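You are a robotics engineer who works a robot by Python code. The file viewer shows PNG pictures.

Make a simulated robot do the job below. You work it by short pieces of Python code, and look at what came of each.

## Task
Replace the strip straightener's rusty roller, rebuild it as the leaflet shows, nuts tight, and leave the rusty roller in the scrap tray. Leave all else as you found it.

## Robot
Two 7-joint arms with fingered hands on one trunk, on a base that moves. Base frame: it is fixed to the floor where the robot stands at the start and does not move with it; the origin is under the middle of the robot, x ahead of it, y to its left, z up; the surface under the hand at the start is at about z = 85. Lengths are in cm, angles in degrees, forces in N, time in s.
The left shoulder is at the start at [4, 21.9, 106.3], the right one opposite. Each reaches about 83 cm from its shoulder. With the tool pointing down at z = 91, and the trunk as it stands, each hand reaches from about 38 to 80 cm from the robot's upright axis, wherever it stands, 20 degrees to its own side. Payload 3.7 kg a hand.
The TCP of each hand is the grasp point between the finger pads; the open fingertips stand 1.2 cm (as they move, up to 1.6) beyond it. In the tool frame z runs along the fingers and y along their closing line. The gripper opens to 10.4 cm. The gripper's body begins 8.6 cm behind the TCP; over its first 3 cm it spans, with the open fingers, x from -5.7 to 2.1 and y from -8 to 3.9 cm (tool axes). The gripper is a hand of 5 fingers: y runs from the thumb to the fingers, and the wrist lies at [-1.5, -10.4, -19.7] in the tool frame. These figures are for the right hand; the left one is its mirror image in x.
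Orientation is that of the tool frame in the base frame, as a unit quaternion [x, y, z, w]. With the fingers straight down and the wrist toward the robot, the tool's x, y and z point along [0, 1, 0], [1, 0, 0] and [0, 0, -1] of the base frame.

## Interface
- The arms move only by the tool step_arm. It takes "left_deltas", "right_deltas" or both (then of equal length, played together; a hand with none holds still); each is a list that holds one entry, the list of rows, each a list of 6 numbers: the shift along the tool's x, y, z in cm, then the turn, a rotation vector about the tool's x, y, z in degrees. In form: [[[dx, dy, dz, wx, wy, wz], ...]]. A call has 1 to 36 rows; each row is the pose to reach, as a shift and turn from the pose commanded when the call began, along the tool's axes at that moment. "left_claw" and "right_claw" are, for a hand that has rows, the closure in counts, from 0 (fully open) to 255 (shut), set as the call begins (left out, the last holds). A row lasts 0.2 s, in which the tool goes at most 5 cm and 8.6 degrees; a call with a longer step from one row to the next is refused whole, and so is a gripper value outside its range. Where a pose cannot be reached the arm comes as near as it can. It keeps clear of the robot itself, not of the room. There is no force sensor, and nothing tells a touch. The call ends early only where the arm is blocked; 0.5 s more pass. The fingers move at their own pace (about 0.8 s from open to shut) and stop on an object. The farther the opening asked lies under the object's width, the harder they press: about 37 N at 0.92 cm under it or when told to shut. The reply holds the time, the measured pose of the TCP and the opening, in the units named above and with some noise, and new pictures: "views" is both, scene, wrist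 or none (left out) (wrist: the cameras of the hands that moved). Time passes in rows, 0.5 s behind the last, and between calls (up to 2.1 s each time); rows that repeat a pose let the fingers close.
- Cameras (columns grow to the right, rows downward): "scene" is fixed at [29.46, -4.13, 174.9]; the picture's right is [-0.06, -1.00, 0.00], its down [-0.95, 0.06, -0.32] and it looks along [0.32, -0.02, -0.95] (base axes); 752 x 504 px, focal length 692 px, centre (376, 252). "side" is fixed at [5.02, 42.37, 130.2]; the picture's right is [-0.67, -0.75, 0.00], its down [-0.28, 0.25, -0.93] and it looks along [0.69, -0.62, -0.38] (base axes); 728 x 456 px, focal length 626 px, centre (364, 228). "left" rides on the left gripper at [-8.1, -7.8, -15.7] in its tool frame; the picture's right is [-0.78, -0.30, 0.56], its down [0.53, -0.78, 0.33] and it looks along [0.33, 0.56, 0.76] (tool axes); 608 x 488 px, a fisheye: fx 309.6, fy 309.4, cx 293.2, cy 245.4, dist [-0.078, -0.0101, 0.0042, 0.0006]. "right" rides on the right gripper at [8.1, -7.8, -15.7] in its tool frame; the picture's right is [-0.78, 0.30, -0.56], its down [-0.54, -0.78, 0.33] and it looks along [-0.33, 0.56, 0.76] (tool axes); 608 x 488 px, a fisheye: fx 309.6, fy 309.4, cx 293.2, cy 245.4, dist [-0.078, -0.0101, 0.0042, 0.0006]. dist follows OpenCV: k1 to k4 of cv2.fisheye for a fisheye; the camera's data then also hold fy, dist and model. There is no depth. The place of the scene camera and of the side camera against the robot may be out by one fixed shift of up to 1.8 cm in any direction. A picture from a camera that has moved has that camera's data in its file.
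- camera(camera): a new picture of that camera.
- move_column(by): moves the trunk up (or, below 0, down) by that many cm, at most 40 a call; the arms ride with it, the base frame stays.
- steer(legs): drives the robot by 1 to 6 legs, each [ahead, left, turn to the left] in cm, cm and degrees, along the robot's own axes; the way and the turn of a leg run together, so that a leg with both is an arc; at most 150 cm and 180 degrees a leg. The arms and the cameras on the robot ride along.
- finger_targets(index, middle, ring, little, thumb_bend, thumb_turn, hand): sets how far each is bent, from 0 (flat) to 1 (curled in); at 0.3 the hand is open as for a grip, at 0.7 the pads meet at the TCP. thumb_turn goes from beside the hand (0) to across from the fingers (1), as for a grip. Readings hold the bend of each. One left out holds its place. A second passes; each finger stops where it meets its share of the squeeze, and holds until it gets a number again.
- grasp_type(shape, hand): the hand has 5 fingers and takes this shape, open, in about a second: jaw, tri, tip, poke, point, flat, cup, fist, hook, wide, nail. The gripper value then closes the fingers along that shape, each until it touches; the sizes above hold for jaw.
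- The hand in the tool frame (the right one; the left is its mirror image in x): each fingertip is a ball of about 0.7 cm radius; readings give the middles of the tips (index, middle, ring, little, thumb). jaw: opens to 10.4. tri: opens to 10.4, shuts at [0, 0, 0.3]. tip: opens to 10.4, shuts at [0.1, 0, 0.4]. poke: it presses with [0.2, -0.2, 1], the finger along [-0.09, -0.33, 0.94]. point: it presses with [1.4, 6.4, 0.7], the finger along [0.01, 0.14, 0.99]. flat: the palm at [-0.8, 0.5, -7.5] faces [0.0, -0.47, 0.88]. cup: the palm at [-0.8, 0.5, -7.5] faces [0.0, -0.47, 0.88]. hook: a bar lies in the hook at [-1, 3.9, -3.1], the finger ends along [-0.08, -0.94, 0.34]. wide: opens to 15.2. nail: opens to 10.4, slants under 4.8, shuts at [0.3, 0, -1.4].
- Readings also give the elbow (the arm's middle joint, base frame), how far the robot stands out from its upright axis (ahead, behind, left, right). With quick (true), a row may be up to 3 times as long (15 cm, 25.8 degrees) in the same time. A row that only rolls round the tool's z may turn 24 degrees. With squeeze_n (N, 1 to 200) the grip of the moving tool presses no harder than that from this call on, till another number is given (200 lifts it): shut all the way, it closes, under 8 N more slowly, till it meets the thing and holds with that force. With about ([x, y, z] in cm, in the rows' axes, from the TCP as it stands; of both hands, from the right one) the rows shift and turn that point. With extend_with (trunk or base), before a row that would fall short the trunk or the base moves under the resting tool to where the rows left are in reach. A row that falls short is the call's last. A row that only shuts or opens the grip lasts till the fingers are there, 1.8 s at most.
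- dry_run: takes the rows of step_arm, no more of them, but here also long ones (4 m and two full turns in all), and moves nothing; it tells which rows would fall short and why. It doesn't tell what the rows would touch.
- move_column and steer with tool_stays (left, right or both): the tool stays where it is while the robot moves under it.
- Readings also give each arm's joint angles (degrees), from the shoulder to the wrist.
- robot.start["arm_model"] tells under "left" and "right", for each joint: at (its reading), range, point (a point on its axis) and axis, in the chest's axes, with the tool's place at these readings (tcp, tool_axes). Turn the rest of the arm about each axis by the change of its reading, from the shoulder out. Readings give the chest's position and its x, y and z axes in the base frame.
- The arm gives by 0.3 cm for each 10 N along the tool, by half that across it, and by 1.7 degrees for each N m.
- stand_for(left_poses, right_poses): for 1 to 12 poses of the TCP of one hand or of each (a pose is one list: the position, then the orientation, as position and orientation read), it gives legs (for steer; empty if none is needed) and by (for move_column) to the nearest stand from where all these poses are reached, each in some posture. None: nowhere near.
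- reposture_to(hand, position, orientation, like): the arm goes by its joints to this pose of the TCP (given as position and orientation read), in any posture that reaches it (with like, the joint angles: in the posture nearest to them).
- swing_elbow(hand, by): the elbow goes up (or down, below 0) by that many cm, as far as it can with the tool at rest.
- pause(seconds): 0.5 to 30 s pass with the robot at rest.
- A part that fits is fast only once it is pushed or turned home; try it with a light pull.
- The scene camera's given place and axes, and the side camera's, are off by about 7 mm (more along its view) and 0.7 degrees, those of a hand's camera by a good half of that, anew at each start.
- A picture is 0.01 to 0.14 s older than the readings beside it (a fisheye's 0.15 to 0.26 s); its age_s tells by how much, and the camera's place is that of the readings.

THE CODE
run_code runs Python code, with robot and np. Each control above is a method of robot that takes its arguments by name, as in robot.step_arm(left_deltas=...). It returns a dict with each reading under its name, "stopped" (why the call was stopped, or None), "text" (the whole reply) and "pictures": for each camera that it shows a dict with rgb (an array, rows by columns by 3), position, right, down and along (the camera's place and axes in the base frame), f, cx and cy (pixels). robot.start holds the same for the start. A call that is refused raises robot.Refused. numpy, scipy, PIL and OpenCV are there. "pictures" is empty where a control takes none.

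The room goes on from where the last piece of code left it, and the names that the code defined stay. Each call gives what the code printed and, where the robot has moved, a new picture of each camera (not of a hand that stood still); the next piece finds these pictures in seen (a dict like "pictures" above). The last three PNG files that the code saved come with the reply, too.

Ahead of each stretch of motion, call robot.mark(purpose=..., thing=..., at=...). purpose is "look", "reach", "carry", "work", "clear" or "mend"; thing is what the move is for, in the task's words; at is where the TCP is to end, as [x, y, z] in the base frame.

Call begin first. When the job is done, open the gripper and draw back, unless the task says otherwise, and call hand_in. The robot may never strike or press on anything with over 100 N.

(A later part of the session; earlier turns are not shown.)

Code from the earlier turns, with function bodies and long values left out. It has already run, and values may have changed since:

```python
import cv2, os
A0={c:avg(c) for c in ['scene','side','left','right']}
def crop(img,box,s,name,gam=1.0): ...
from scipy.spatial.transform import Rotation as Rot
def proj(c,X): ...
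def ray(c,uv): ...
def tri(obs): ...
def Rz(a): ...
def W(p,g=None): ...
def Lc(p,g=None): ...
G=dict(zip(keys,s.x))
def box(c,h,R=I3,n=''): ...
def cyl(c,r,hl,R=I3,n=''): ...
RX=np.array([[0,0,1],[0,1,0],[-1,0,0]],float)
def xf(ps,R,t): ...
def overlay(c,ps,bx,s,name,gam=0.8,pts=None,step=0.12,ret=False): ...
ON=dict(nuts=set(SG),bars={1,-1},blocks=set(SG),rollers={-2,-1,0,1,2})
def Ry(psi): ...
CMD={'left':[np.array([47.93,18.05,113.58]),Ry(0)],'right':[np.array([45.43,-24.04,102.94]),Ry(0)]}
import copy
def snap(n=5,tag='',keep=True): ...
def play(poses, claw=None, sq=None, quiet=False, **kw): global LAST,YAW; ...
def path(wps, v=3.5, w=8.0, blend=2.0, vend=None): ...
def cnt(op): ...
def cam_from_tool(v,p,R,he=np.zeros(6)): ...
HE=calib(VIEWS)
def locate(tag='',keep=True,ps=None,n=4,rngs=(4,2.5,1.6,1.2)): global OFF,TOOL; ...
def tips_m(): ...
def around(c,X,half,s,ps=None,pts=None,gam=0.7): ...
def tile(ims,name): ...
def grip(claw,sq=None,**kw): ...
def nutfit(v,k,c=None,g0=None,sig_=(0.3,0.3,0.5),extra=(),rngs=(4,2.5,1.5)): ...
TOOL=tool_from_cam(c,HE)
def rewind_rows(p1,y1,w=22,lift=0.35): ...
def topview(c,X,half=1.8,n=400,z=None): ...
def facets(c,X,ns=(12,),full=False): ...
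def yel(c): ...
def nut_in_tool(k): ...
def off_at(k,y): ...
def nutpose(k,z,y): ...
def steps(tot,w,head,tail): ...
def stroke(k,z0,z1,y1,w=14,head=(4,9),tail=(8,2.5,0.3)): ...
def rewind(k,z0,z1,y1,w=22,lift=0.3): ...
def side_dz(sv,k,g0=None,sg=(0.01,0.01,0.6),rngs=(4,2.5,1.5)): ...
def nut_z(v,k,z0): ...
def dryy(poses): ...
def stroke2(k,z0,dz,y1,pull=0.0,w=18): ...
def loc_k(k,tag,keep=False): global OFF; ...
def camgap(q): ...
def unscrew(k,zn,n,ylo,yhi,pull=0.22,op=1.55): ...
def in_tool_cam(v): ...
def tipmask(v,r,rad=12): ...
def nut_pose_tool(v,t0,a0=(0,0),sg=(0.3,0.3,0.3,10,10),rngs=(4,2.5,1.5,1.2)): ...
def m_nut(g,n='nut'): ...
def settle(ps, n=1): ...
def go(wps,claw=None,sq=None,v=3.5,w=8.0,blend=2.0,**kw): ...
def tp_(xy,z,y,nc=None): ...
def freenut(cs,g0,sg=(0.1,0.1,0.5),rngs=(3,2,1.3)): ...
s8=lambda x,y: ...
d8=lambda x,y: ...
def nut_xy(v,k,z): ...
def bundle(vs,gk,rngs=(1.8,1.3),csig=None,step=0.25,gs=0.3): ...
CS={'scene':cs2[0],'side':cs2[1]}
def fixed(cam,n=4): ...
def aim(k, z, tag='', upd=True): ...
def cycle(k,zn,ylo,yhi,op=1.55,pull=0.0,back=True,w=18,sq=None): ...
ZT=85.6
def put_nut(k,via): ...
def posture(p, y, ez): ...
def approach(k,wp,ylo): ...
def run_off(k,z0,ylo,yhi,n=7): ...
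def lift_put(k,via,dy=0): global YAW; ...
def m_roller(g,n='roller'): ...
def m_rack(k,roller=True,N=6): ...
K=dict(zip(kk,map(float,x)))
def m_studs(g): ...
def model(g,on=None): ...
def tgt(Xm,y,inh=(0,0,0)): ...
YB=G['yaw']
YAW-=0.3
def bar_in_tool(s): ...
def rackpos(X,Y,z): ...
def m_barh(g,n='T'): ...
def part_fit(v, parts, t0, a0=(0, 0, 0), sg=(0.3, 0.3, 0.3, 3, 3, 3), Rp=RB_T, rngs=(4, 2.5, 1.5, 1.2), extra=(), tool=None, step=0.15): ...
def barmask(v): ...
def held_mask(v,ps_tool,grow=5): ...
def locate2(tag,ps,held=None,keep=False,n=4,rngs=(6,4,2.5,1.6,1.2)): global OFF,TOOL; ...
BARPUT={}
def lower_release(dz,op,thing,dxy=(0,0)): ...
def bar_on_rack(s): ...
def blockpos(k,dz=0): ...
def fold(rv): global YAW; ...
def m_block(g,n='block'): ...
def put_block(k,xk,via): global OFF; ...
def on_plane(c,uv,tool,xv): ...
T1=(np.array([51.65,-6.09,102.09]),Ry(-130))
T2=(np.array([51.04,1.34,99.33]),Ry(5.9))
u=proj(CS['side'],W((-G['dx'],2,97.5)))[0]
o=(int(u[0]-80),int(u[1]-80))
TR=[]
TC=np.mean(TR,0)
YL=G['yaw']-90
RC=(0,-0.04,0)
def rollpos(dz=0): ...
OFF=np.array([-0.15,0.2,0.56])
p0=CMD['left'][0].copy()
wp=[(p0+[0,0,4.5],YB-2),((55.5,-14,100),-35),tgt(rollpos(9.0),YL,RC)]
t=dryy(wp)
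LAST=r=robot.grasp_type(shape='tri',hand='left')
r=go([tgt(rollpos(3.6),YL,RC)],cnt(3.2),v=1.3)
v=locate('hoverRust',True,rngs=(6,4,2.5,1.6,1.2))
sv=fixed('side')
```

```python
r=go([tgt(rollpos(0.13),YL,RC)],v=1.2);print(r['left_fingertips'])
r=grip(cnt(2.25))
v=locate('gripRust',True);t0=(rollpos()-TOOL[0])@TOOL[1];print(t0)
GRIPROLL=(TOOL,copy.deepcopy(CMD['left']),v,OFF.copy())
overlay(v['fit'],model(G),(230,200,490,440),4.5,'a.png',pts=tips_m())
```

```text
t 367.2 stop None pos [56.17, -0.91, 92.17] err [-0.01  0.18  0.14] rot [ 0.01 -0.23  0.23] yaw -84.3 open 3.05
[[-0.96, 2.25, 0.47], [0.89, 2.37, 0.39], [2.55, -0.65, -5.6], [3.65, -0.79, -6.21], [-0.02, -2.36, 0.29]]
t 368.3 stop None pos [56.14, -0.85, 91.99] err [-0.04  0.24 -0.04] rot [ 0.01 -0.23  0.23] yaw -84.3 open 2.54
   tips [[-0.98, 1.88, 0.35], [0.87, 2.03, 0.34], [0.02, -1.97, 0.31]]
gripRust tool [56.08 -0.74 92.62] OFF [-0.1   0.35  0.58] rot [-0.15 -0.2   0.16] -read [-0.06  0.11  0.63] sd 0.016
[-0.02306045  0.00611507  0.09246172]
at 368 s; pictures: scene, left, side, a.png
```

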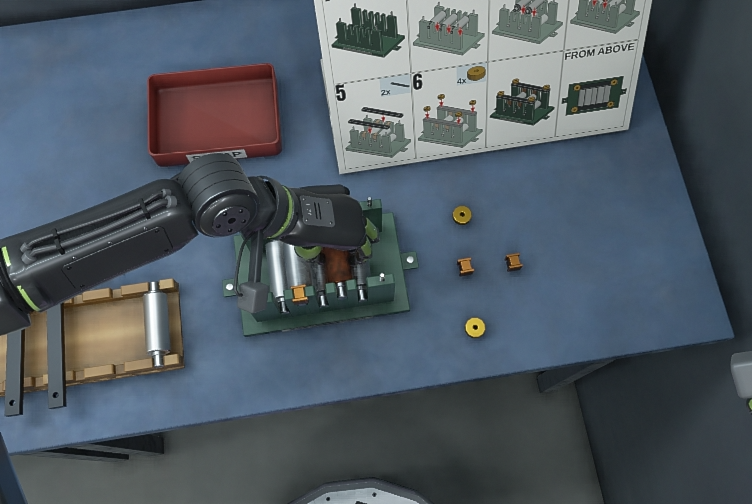

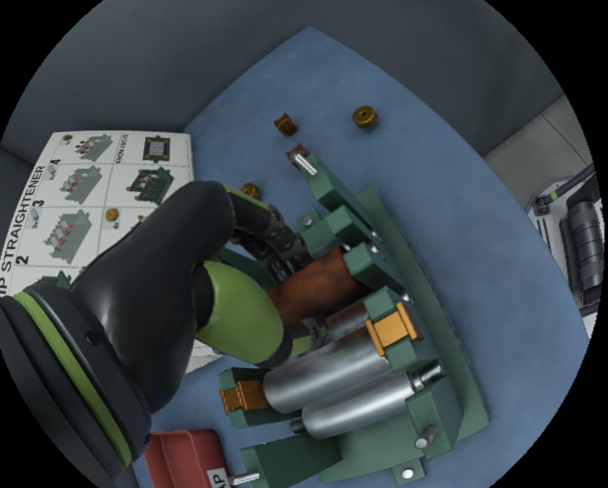

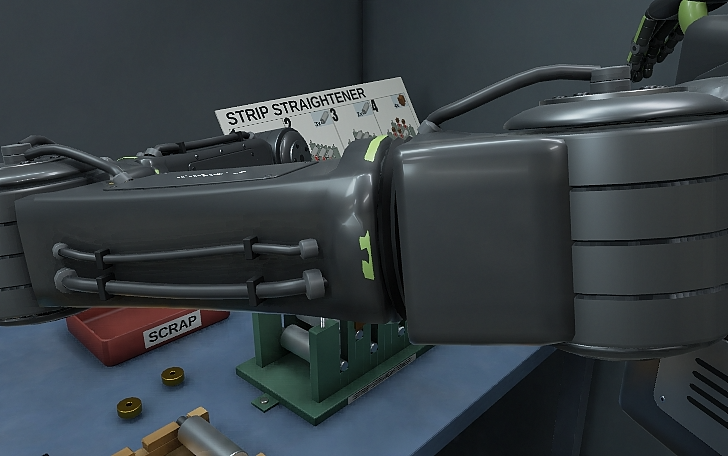

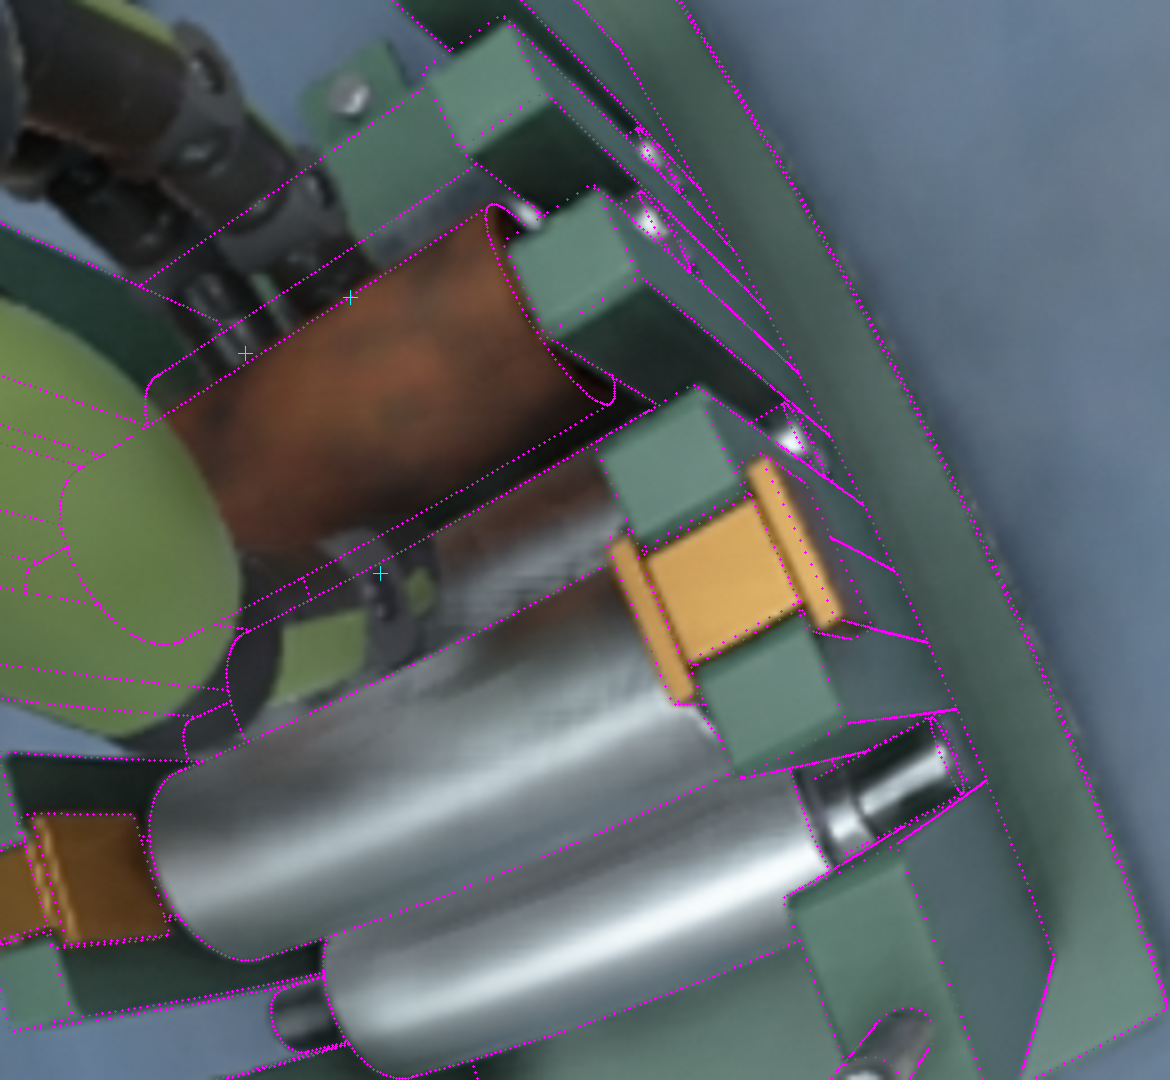

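```python
robot.mark(purpose='carry',thing='rusty roller',at=[float(TC[0]),float(TC[1]),86.9])
p0=CMD['left'][0].copy()
r=play([(p0+[0,0,z],YAW) for z in(0.2,0.7,1.4,2.2,3.0,3.8,4.5,4.9,5.0)]);print(r['left_fingertips'])
ON['rollers']-={-1}
RR_T=Ry(-90).T
def m_rollerc(g,n='T'): return m_roller(g,n)+[cyl((0,0,0),0.75,4.13,RX,n)]
ps=xf(m_rollerc(G),RR_T,t0);v=locate2('liftRust',model(G),ps);v['mask']=barmask(v)
xr,s,cs,ps=part_fit(v,m_rollerc(G),t0,sg=(0.3,0.3,0.2,0.01,3,3),Rp=RR_T);print(xr.round(2),s.round(2))
overlay(cs[0],ps,(240,210,440,370),6,'a.png')
tile([around(fixed('scene'),rollpos(4),60,7,xf(ps,TOOL[1],TOOL[0]))],'b.png')
```

```text
t 371.3 stop None pos [56.04, -0.95, 97.17] err [-0.14  0.14  0.14] rot [ 0.12 -0.11  0.23] yaw -84.3 open 2.48
[[-0.92, 2.02, 0.38], [0.87, 2.03, 0.34], [2.48, -0.43, -6.62], [3.69, -0.48, -7.08], [-0.07, -1.85, 0.3]]
liftRust tool [56.04 -0.9  97.7 ] OFF [-0.14  0.19  0.67] rot [0.07 0.12 0.11] -read [0.   0.05 0.53] sd 0.026
[-0.04  0.14  0.17  0.    0.3   0.28] [0.01 0.03 0.06 0.01 0.33 0.23]
at 371 s; pictures: scene, left, side, a.png, b.png
```

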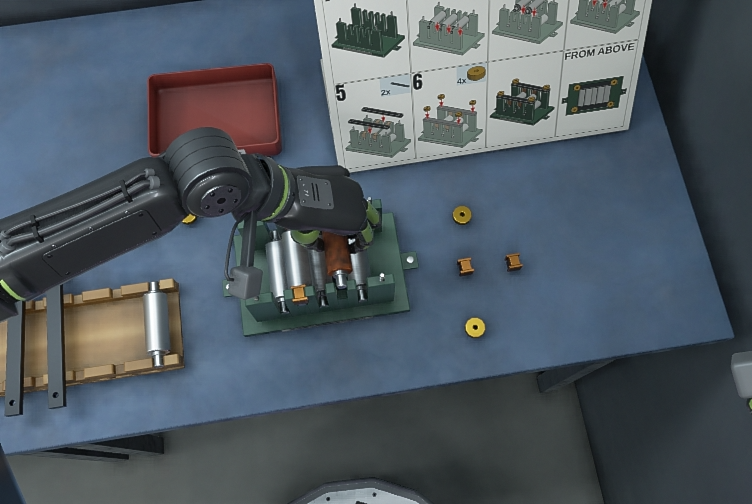

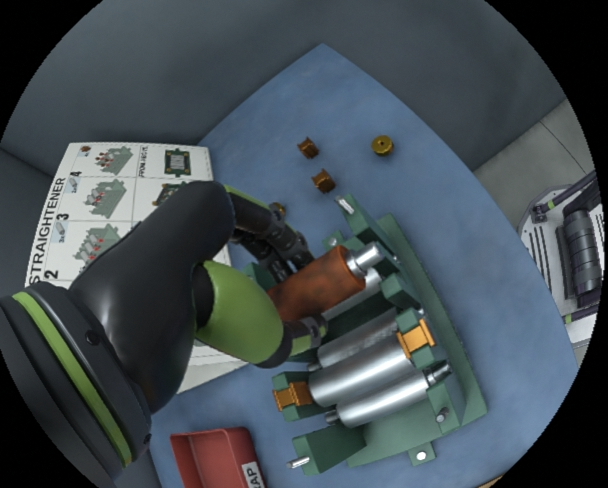

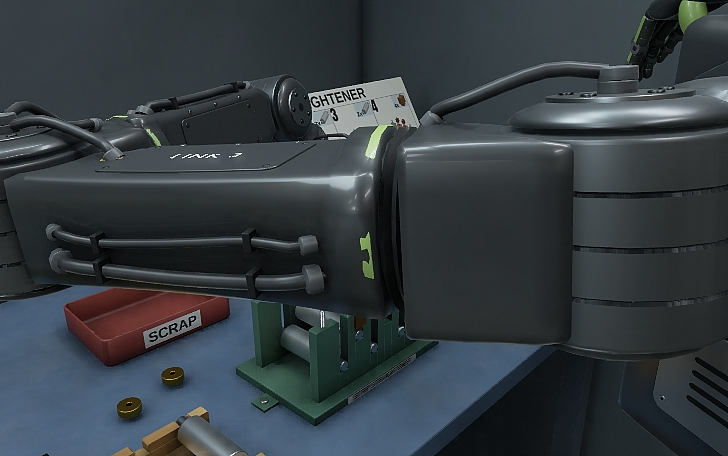

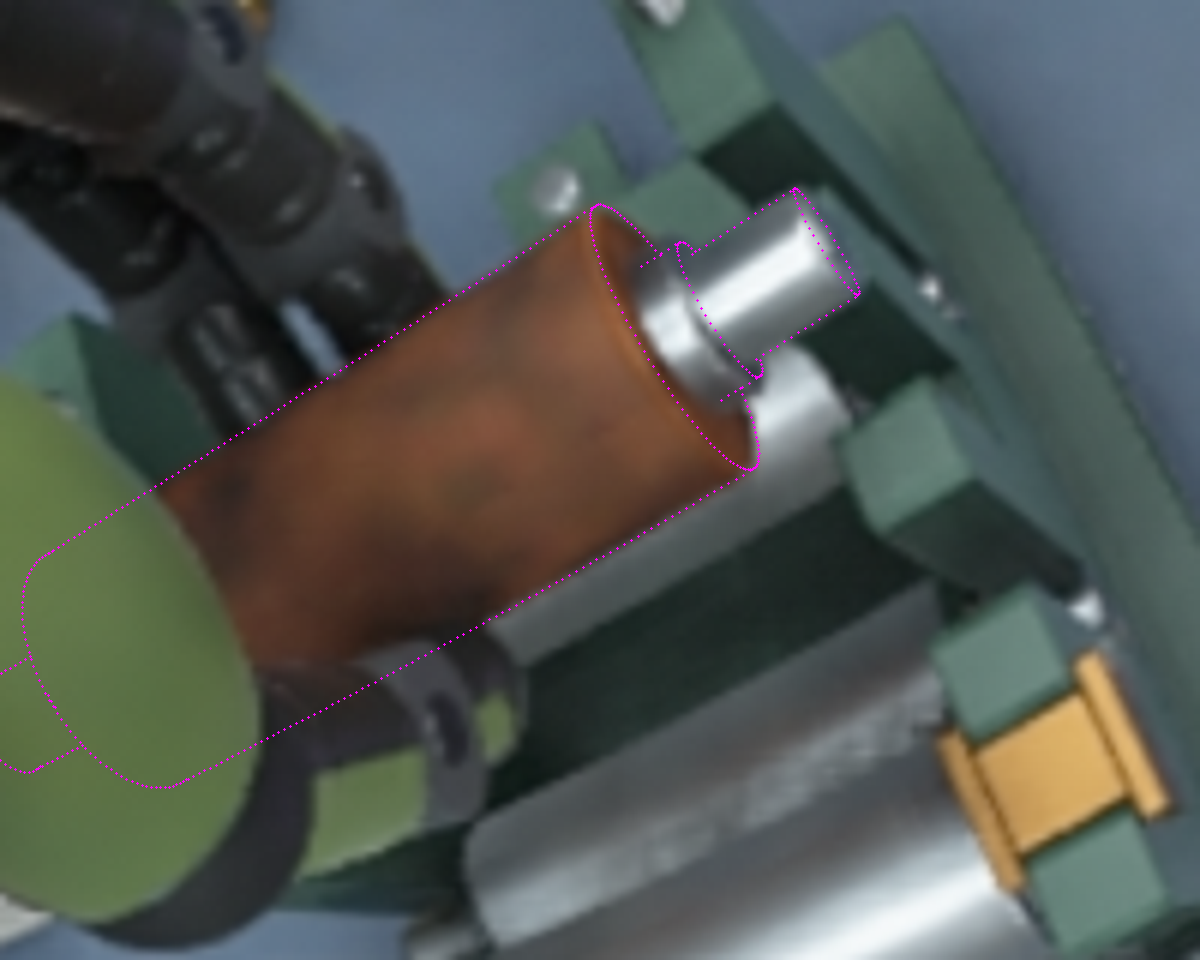

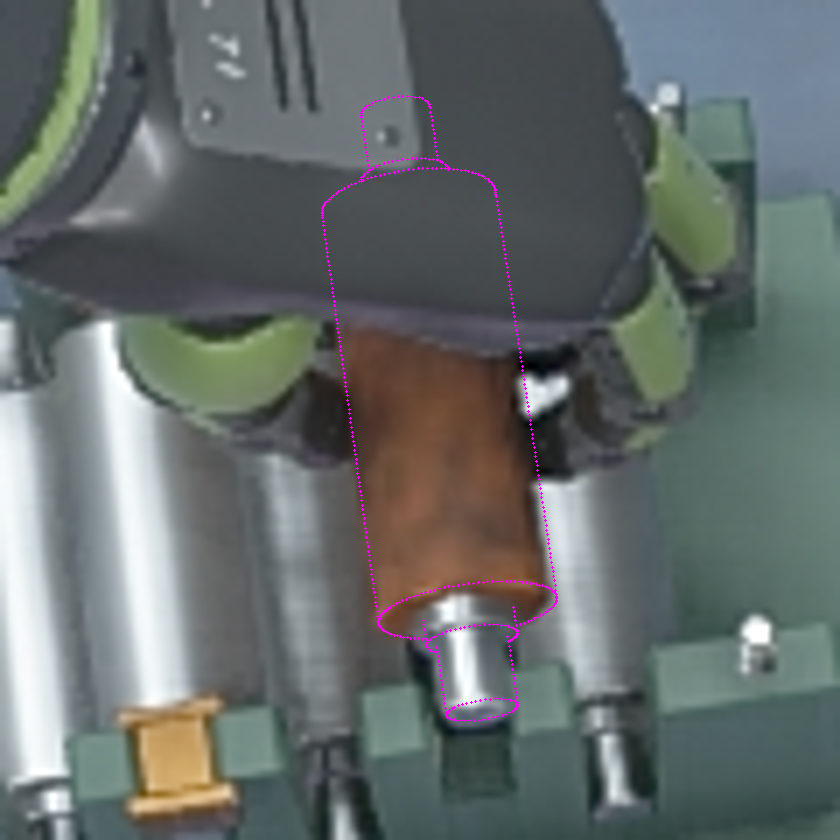

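```python
OFF=np.array([-0.55,-0.05,0.6]);YT=2.8
wp=[((56.5,0,101.3),-82),((68,10,101),-42),tgt((TC[0],TC[1],94),YT,xr[:3]),tgt((TC[0],TC[1],88.9),YT,xr[:3])]
t=dryy(wp);assert 'every' in t,t
r=go(wp,v=3.2,w=7,blend=2.2);print(r['left_elbow'],r['left_fingertips'])
v=snap(3,'',False);v['mask']=barmask(v);xr2,s,cs,ps=part_fit(v,m_rollerc(G),xr[:3],xr[3:],sg=(0.3,0.3,0.2,0.01,3,3),Rp=RR_T);print(xr2.round(2))
c=cam_from_tool(v,CMD['left'][0]+OFF,CMD['left'][1],HE)
tray=[box(np.r_[TC[:2],(89.7+ZT)/2],(6.35,8.75,(89.7-ZT)/2),Rz(YT)),box(np.r_[TC[:2],85.88],(6.1,8.5,0.001),Rz(YT))]
overlay(c,tray[:1],(100,80,560,480),2.5,'a.png')
```

```text
t 376.1 stop None pos [79.66, 15.78, 88.66] err [-0.08  0.1   0.19] rot [0.16 0.   0.12] yaw 2.8 open 2.49
[43.88, 31.41, 114.96] [[-0.88, 1.87, 0.41], [0.9, 2.0, 0.4], [2.48, -0.43, -6.62], [3.69, -0.48, -7.08], [-0.05, -2.09, 0.32]]
[-0.07  0.06  0.19  0.   -1.01 -0.36]
at 376 s; pictures: scene, left, side, a.png
```

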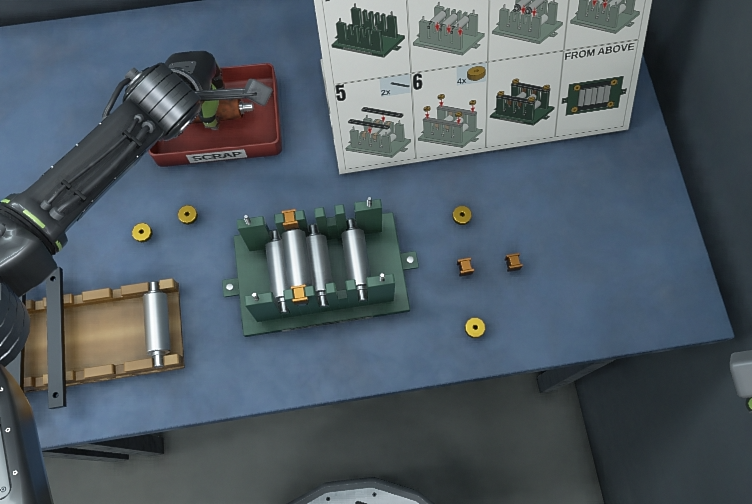

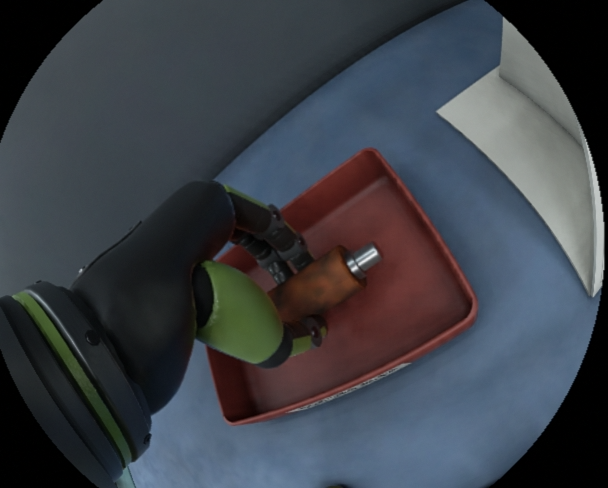

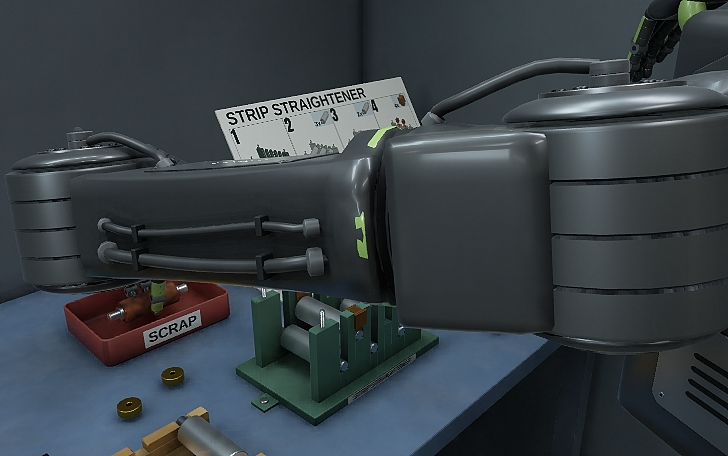

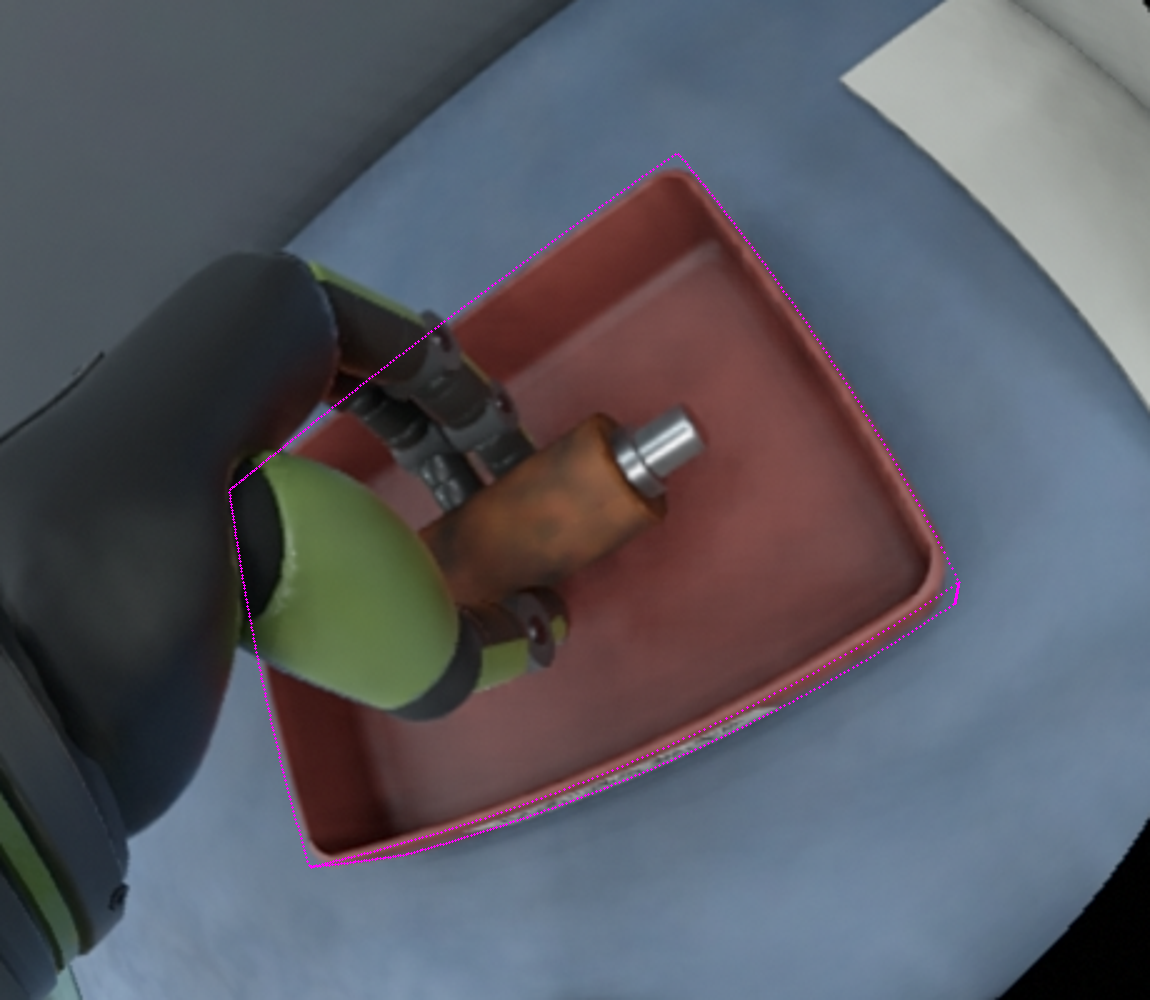

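```python
lower_release(LAST['left_position'][2]-87.0,3.9,'rusty roller')
v=snap(3,'',False);v['mask']=barmask(v);x3,s,cs,ps=part_fit(v,m_rollerc(G),xr2[:3],xr2[3:],sg=(0.3,0.3,0.2,0.01,3,3),Rp=RR_T);print(x3.round(2))
tile([around(cs[0],x3[:3],90,3.5,ps)],'a.png')
NEWP=rackpos(K['rx'],K['ry'],K['rz']);print(NEWP)
OFF=np.array([-0.15,-0.15,0.65]);p0=CMD['left'][0].copy();YN=G['yaw']+K['yaw']+K['ryaw']-90;RC=(0,0.03,0)
wp=[(p0+[0,0,6.5],YT),((68,19,98),-35),tgt(NEWP+[0,0,8],YN,RC),tgt(NEWP+[0,0,3.4],YN,RC)]
t=dryy(wp);assert 'every' in t,t
robot.mark(purpose='reach',thing='new roller',at=[float(a) for a in NEWP-OFF])
r=go(wp,v=4,w=8.3,blend=2.2);print(r['left_elbow'],r['left_fingertips'])
def scene_all(): return m_rack(K,False)+model(G)+sum([bar_on_rack(s) for s in BARPUT],[])
v=locate2('hoverNew',m_rack(K)+model(G)+sum([bar_on_rack(s) for s in BARPUT],[]))
v['mask']=barmask(v)|v['mask'];t0=(NEWP-TOOL[0])@TOOL[1]
xn,s,cs,ps=part_fit(v,m_rollerc(G),t0,sg=(0.3,0.3,0.05,0.01,0.3,2),Rp=RR_T);print(t0.round(2),xn.round(2))
overlay(v['fit'],m_rack(K,False)+xf(ps,TOOL[1],TOOL[0]),(230,180,530,450),4,'b.png',pts=tips_m())
```

```text
t 377.1 stop None pos [79.52, 15.87, 87.01] err [-0.22  0.19  0.2 ] rot [ 0.    0.   -0.05] yaw 2.8 open 2.49
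t 378.4 stop None pos [79.49, 15.85, 87.04] err [-0.25  0.17  0.23] rot [ 0.08 -0.08 -0.05] yaw 2.8 open 3.94
   tips [[-0.9, 2.68, 0.37], [0.99, 2.7, 0.4], [0.02, -2.67, 0.31]]
[-0.05  0.31  0.31  0.    1.28 -0.28]
[49.79358279 22.35845581 88.220133  ]
t 382.1 stop None pos [49.72, 22.66, 91.38] err [-0.22  0.12  0.41] rot [ 0.13 -0.22  0.1 ] yaw -84.3 open 3.94
[27.04, 49.15, 120.04] [[-0.9, 2.68, 0.37], [0.99, 2.7, 0.4], [2.52, -0.82, -5.48], [3.56, -0.84, -6.15], [0.02, -2.67, 0.31]]
hoverNew tool [49.88 22.32 91.86] OFF [-0.06 -0.22  0.89] rot [-0.07 -0.16 -0.19] -read [ 0.16 -0.34  0.48] sd 0.022
[-0.1  -0.06  3.64] [-0.04 -0.03  3.64  0.   -0.13  0.26]
at 382 s; pictures: scene, left, side, a.png, b.png
```

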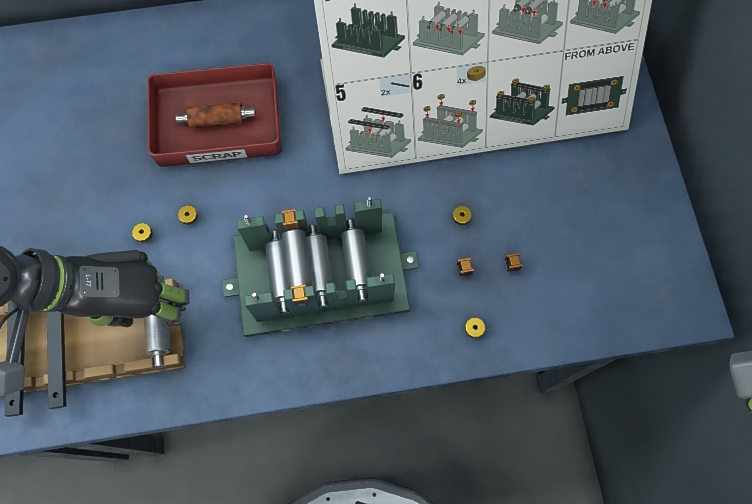

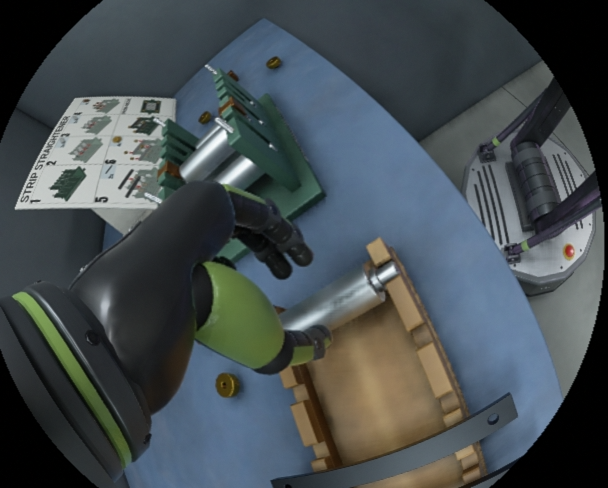

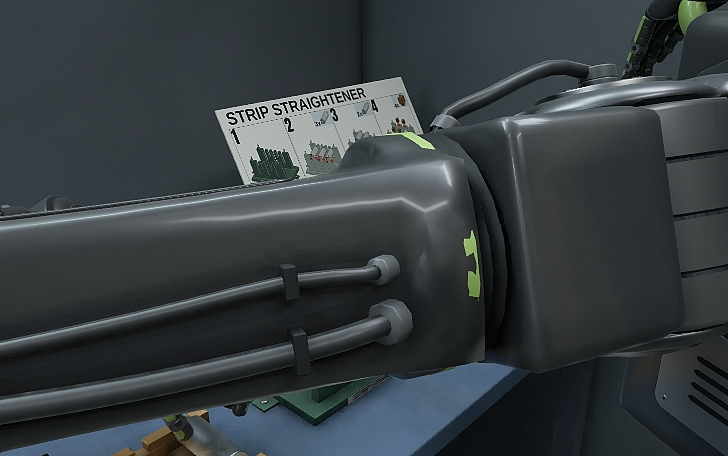

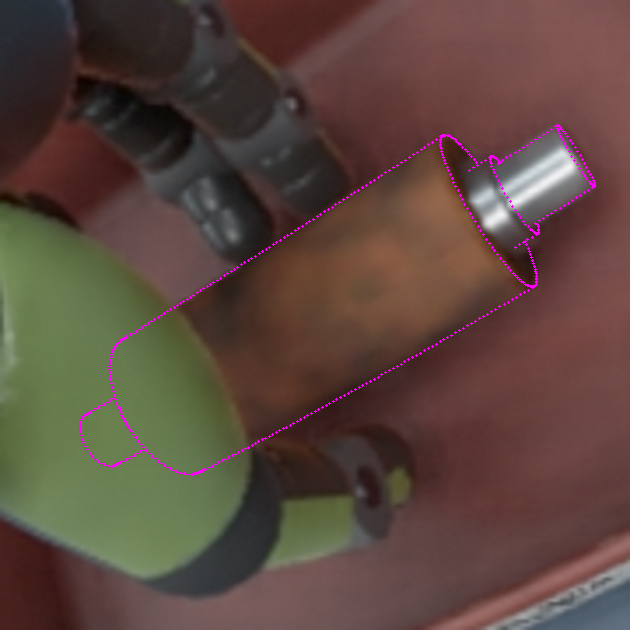

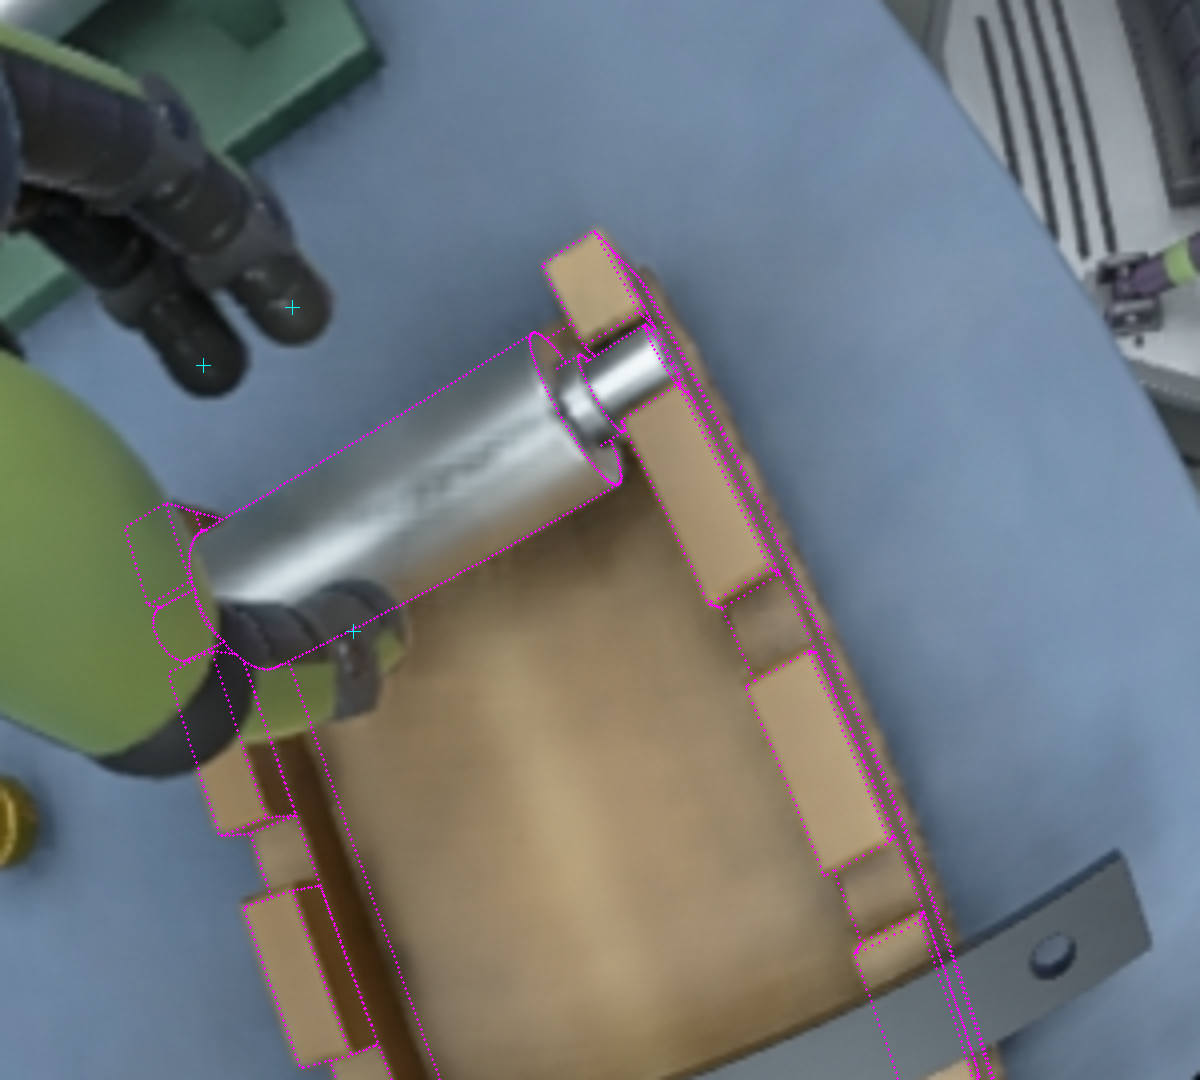

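```python
def rel(d,dy=0): return (CMD['left'][0]+CMD['left'][1]@np.array(d,float),YAW+dy)
r=go([rel(xn[:3]-[-0.02,0.02,0.1])],v=1.3)
r=grip(cnt(2.25))
v=snap(3,'',False);v['mask']=barmask(v);xn,s,cs,ps=part_fit(v,m_rollerc(G),[-0.02,0.02,0.1],sg=(0.3,0.3,0.05,0.01,0.3,2),Rp=RR_T);print(xn.round(2))
assert abs(xn[0])<0.2 and abs(xn[1])<0.3
OFF=np.array([-0.12,0.28,0.62])
robot.mark(purpose='carry',thing='new roller',at=[float(a) for a in rollpos(0.13)-OFF])
p0=CMD['left'][0].copy()
wp=[(p0+[0,0,5],YAW),((52,17,100.5),YL),((55.8,2,101),YL),tgt(rollpos(4.6),YL,xn[:3])]
t=dryy(wp);assert 'every' in t,t
ps_=settle(path(wp,v=3.2,blend=2.0));r=play([(p0+[0,0,0.25],YAW),(p0+[0,0,0.8],YAW)]+ps_);print(r['left_fingertips'],r['left_elbow'])
v=locate2('overSlots',model(G),ps);v['mask']=barmask(v);scv=fixed('scene',6)
xn,s,cs,ps=part_fit(v,m_rollerc(G),xn[:3],xn[3:],sg=(0.3,0.3,0.1,0.01,3,3),Rp=RR_T);print(xn.round(2),s.round(2))
def ends(x,L,Rp,tool=None):
    tool=tool or TOOL;R=Rot.from_rotvec(x[3:],degrees=True).as_matrix()@Rp
    return np.array([Lc(tool[0]+tool[1]@(x[:3]+R@np.array(l,float))) for l in L])
print(ends(xn,[(-4.8,0,0),(4.8,0,0)],RR_T).round(2),-G['pit'])
overlay(v['fit'],model(G)+xf(ps,TOOL[1],TOOL[0]),(240,190,460,380),5.5,'a.png')
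tile([around(scv,rollpos(4),60,7,xf(ps,TOOL[1],TOOL[0])+model(G))],'b.png')
```

```text
t 383.4 stop None pos [49.68, 22.71, 87.57] err [-0.24  0.12  0.14] rot [ 0.13 -0.22  0.1 ] yaw -84.3 open 3.94
t 384.7 stop None pos [49.7, 22.75, 87.55] err [-0.22  0.16  0.12] rot [ 0.12 -0.11  0.1 ] yaw -84.3 open 2.41
   tips [[-0.93, 1.89, 0.39], [0.93, 2.01, 0.31], [0.02, -1.92, 0.19]]
[-0.04  0.15  0.12 -0.   -0.05 -0.23]
t 388.6 stop None pos [56.19, -0.62, 96.63] err [-0.01  0.26  0.  ] rot [ 0.24 -0.22  0.12] yaw -84.3 open 2.4
[[-0.91, 2.0, 0.4], [0.96, 1.99, 0.44], [2.54, -0.49, -6.6], [3.68, -0.62, -6.94], [-0.04, -2.18, 0.28]] [42.77, 35.71, 117.61]
overSlots tool [56.05 -0.66 97.27] OFF [-0.15  0.22  0.65] rot [ 0.05  0.03 -0.01] -read [-0.14 -0.04  0.64] sd 0.026
[-0.06  0.01  0.13 -0.   -1.92  0.89] [0.02 0.03 0.06 0.01 0.35 0.27]
[[-4.85 -2.31 97.31]
 [ 4.74 -2.46 96.98]] -2.4574855336956474
at 389 s; pictures: scene, left, side, a.png, b.png
```

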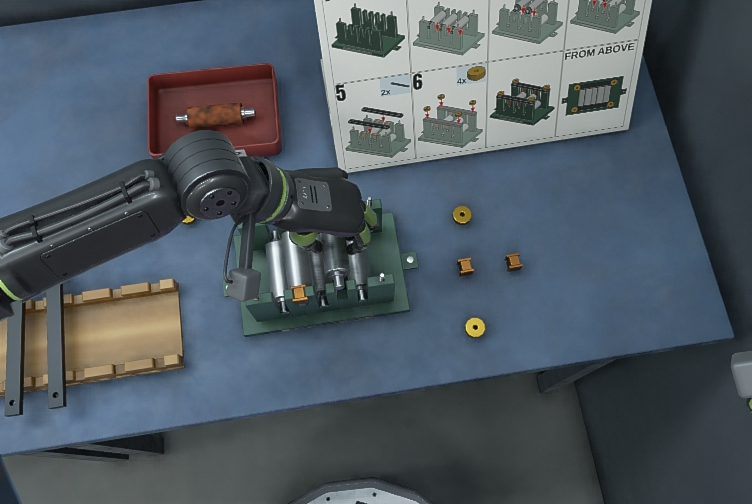

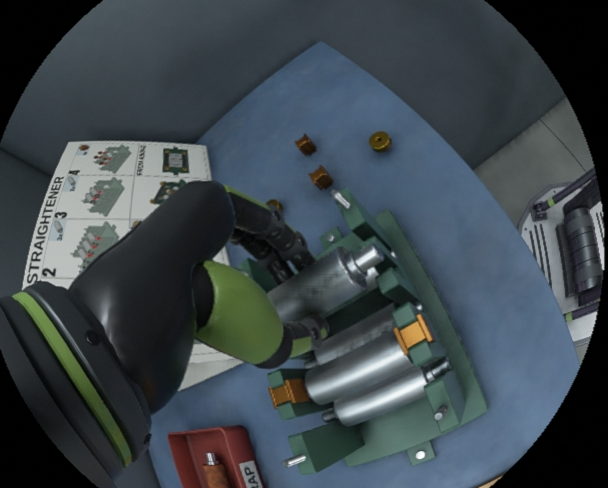

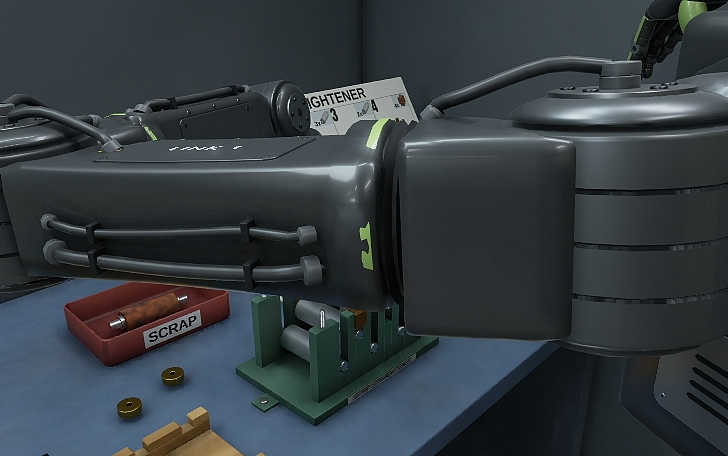

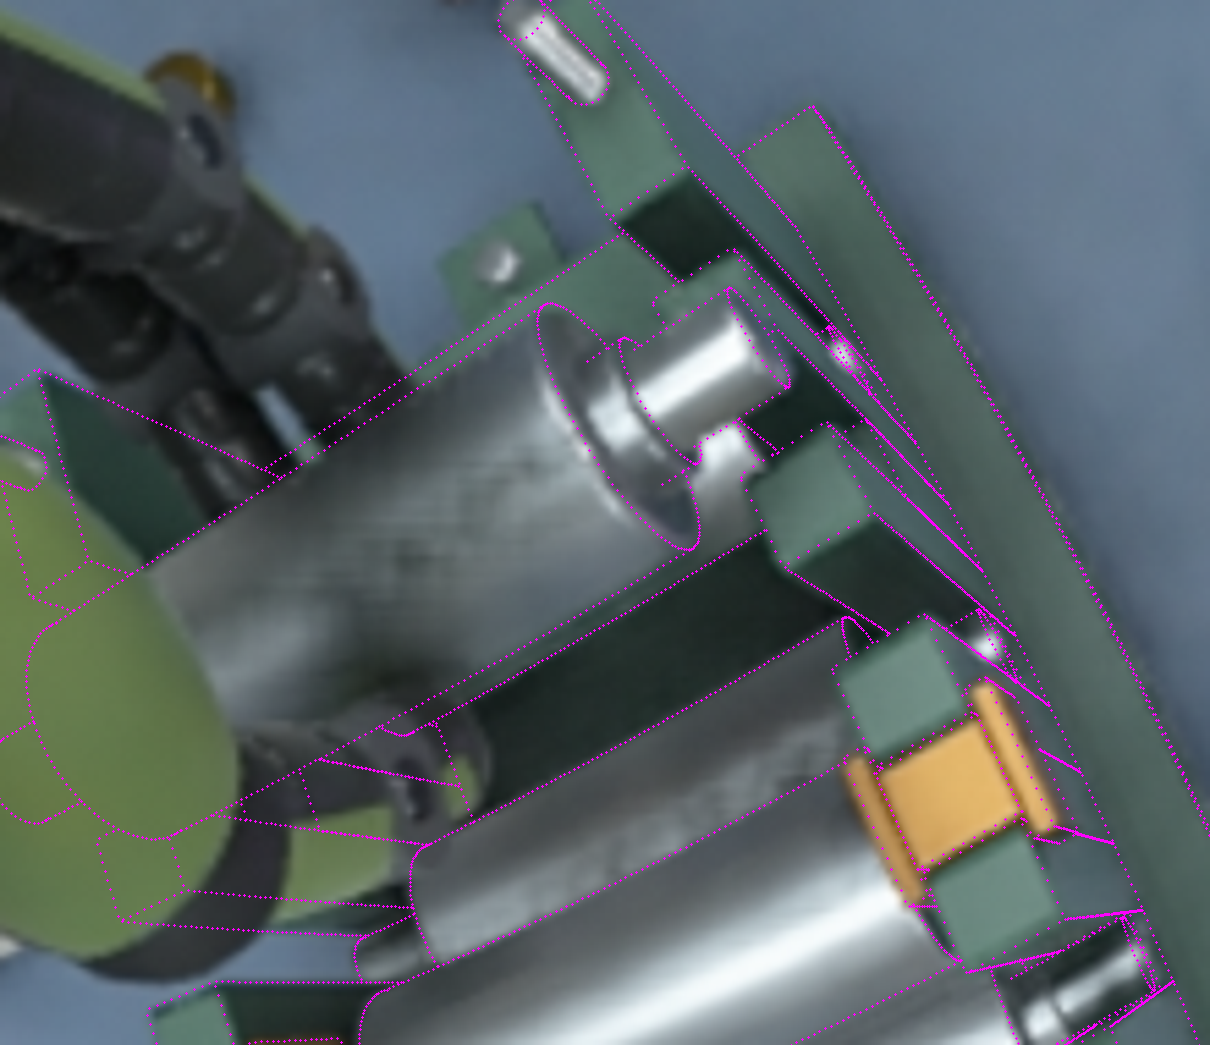

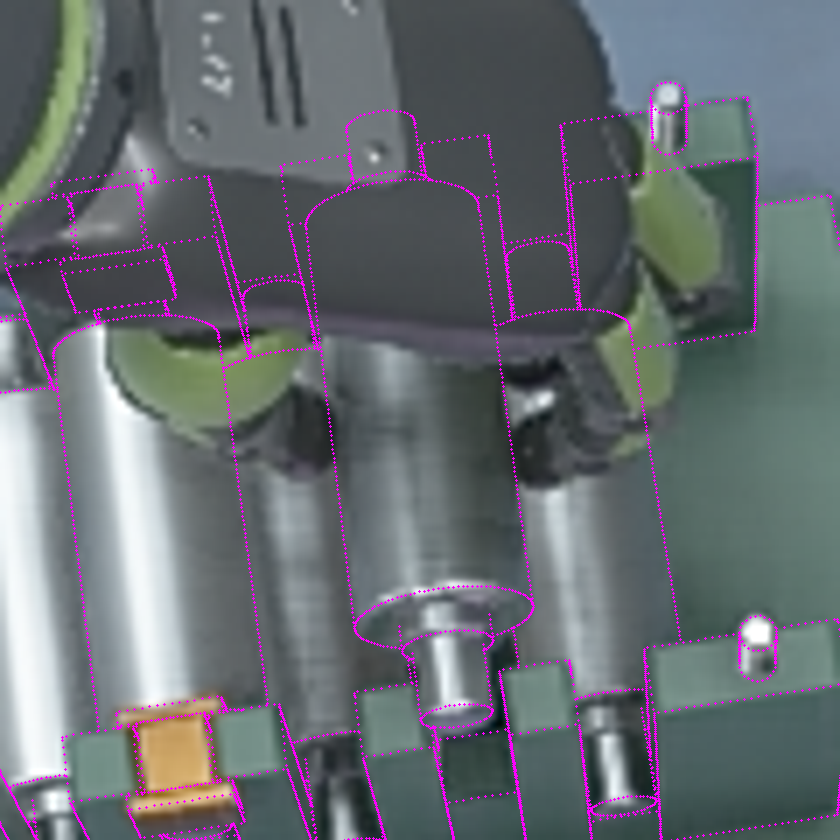

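```python
def scene_mask_hand(c,tool,grow=0):
    # rough cover of the hand's body as the fixed cameras see it
    pts=np.array([[x,y,z] for x in(-2.3,5.8) for y in(-7,4.5) for z in(-4.5,-13)],float)
    uv=proj(c,pts@tool[1].T+tool[0]).astype(np.int32);m=np.zeros(c['rgb'].shape[:2],np.uint8);cv2.fillPoly(m,[cv2.convexHull(uv)],1);return m>0
u=proj(scv,rollpos(4))[0];m=np.zeros((504,752),bool);m[:int(u[1]-60+370/7)]=True;scv['mask']=m
xn2,s,cs,ps=part_fit(v,m_rollerc(G),xn[:3],xn[3:],sg=(0.3,0.3,0.1,0.01,3,3),Rp=RR_T,extra=[scv],tool=TOOL,rngs=(2,1.5,1.2));print(xn2.round(2),s.round(2))
print(ends(xn2,[(-4.8,0,0),(4.8,0,0)],RR_T).round(2))
def want(x,Rp,Xm,Rm,tilt=1.0):
    # commanded pose that brings the held part (pose x in the tool) to place Xm and axes Rm of the model frame
    Rt=Rot.from_rotvec(x[3:],degrees=True).as_matrix()@Rp;rv=Rot.from_matrix(Rm@(TOOL[1]@Rt).T).as_rotvec(degrees=True);rv[:2]*=tilt
    dR=Rot.from_rotvec(rv,degrees=True).as_matrix();pt=np.array(Xm)-dR@TOOL[1]@x[:3]
    return (CMD['left'][0]+pt-TOOL[0],YAW+rv[2],dR@CMD['left'][1]),rv
def glide(goal,fr):
    p0,R0_=CMD['left'];rv=Rot.from_matrix(goal[2]@R0_.T).as_rotvec()
    return [(p0+(goal[0]-p0)*f,YAW+(goal[1]-YAW)*f,Rot.from_rotvec(rv*f).as_matrix()@R0_) for f in fr]
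xa=(xn+xn2)/2
goal,rv=want(xa,RR_T,rollpos(4.05),Rz(G['yaw']));print(rv.round(2),(goal[0]-CMD['left'][0]).round(2))
r=play(glide(goal,(0.5,0.9,1.0,1.0)))
v=locate2('atSlots',model(G),ps);v['mask']=barmask(v);scv=fixed('scene',6);scv['mask']=m
xn,s,cs,ps=part_fit(v,m_rollerc(G),xa[:3],xa[3:],sg=(0.3,0.3,0.1,0.01,3,3),Rp=RR_T,extra=[scv],tool=TOOL);print(xn.round(2))
print(ends(xn,[(-4.8,0,0),(4.8,0,0)],RR_T).round(2))
overlay(v['fit'],model(G)+xf(ps,TOOL[1],TOOL[0]),(240,190,460,380),5.5,'a.png')
```

```text
[-0.06  0.05  0.22 -0.   -2.24  0.92] [0.01 0.01 0.03 0.01 0.33 0.19]
[[-4.85 -2.34 97.25]
 [ 4.74 -2.49 96.87]]
[ 0.15 -2.1   0.92] [ 0.06 -0.05 -0.52]
t 389.9 stop None pos [56.09, -0.89, 96.53] err [-0.17  0.04  0.43] rot [-0.17  0.03  0.23] yaw -83.4 open 2.34
atSlots tool [56.1  -0.88 96.97] OFF [-0.16  0.06  0.87] rot [-0.32  0.12  0.16] -read [0.01 0.01 0.44] sd 0.024
[-0.27 -0.12  0.09  0.   -7.9  -0.3 ]
[[-5.02 -2.58 97.37]
 [ 4.53 -2.36 96.37]]
at 390 s; pictures: scene, side, a.png
```

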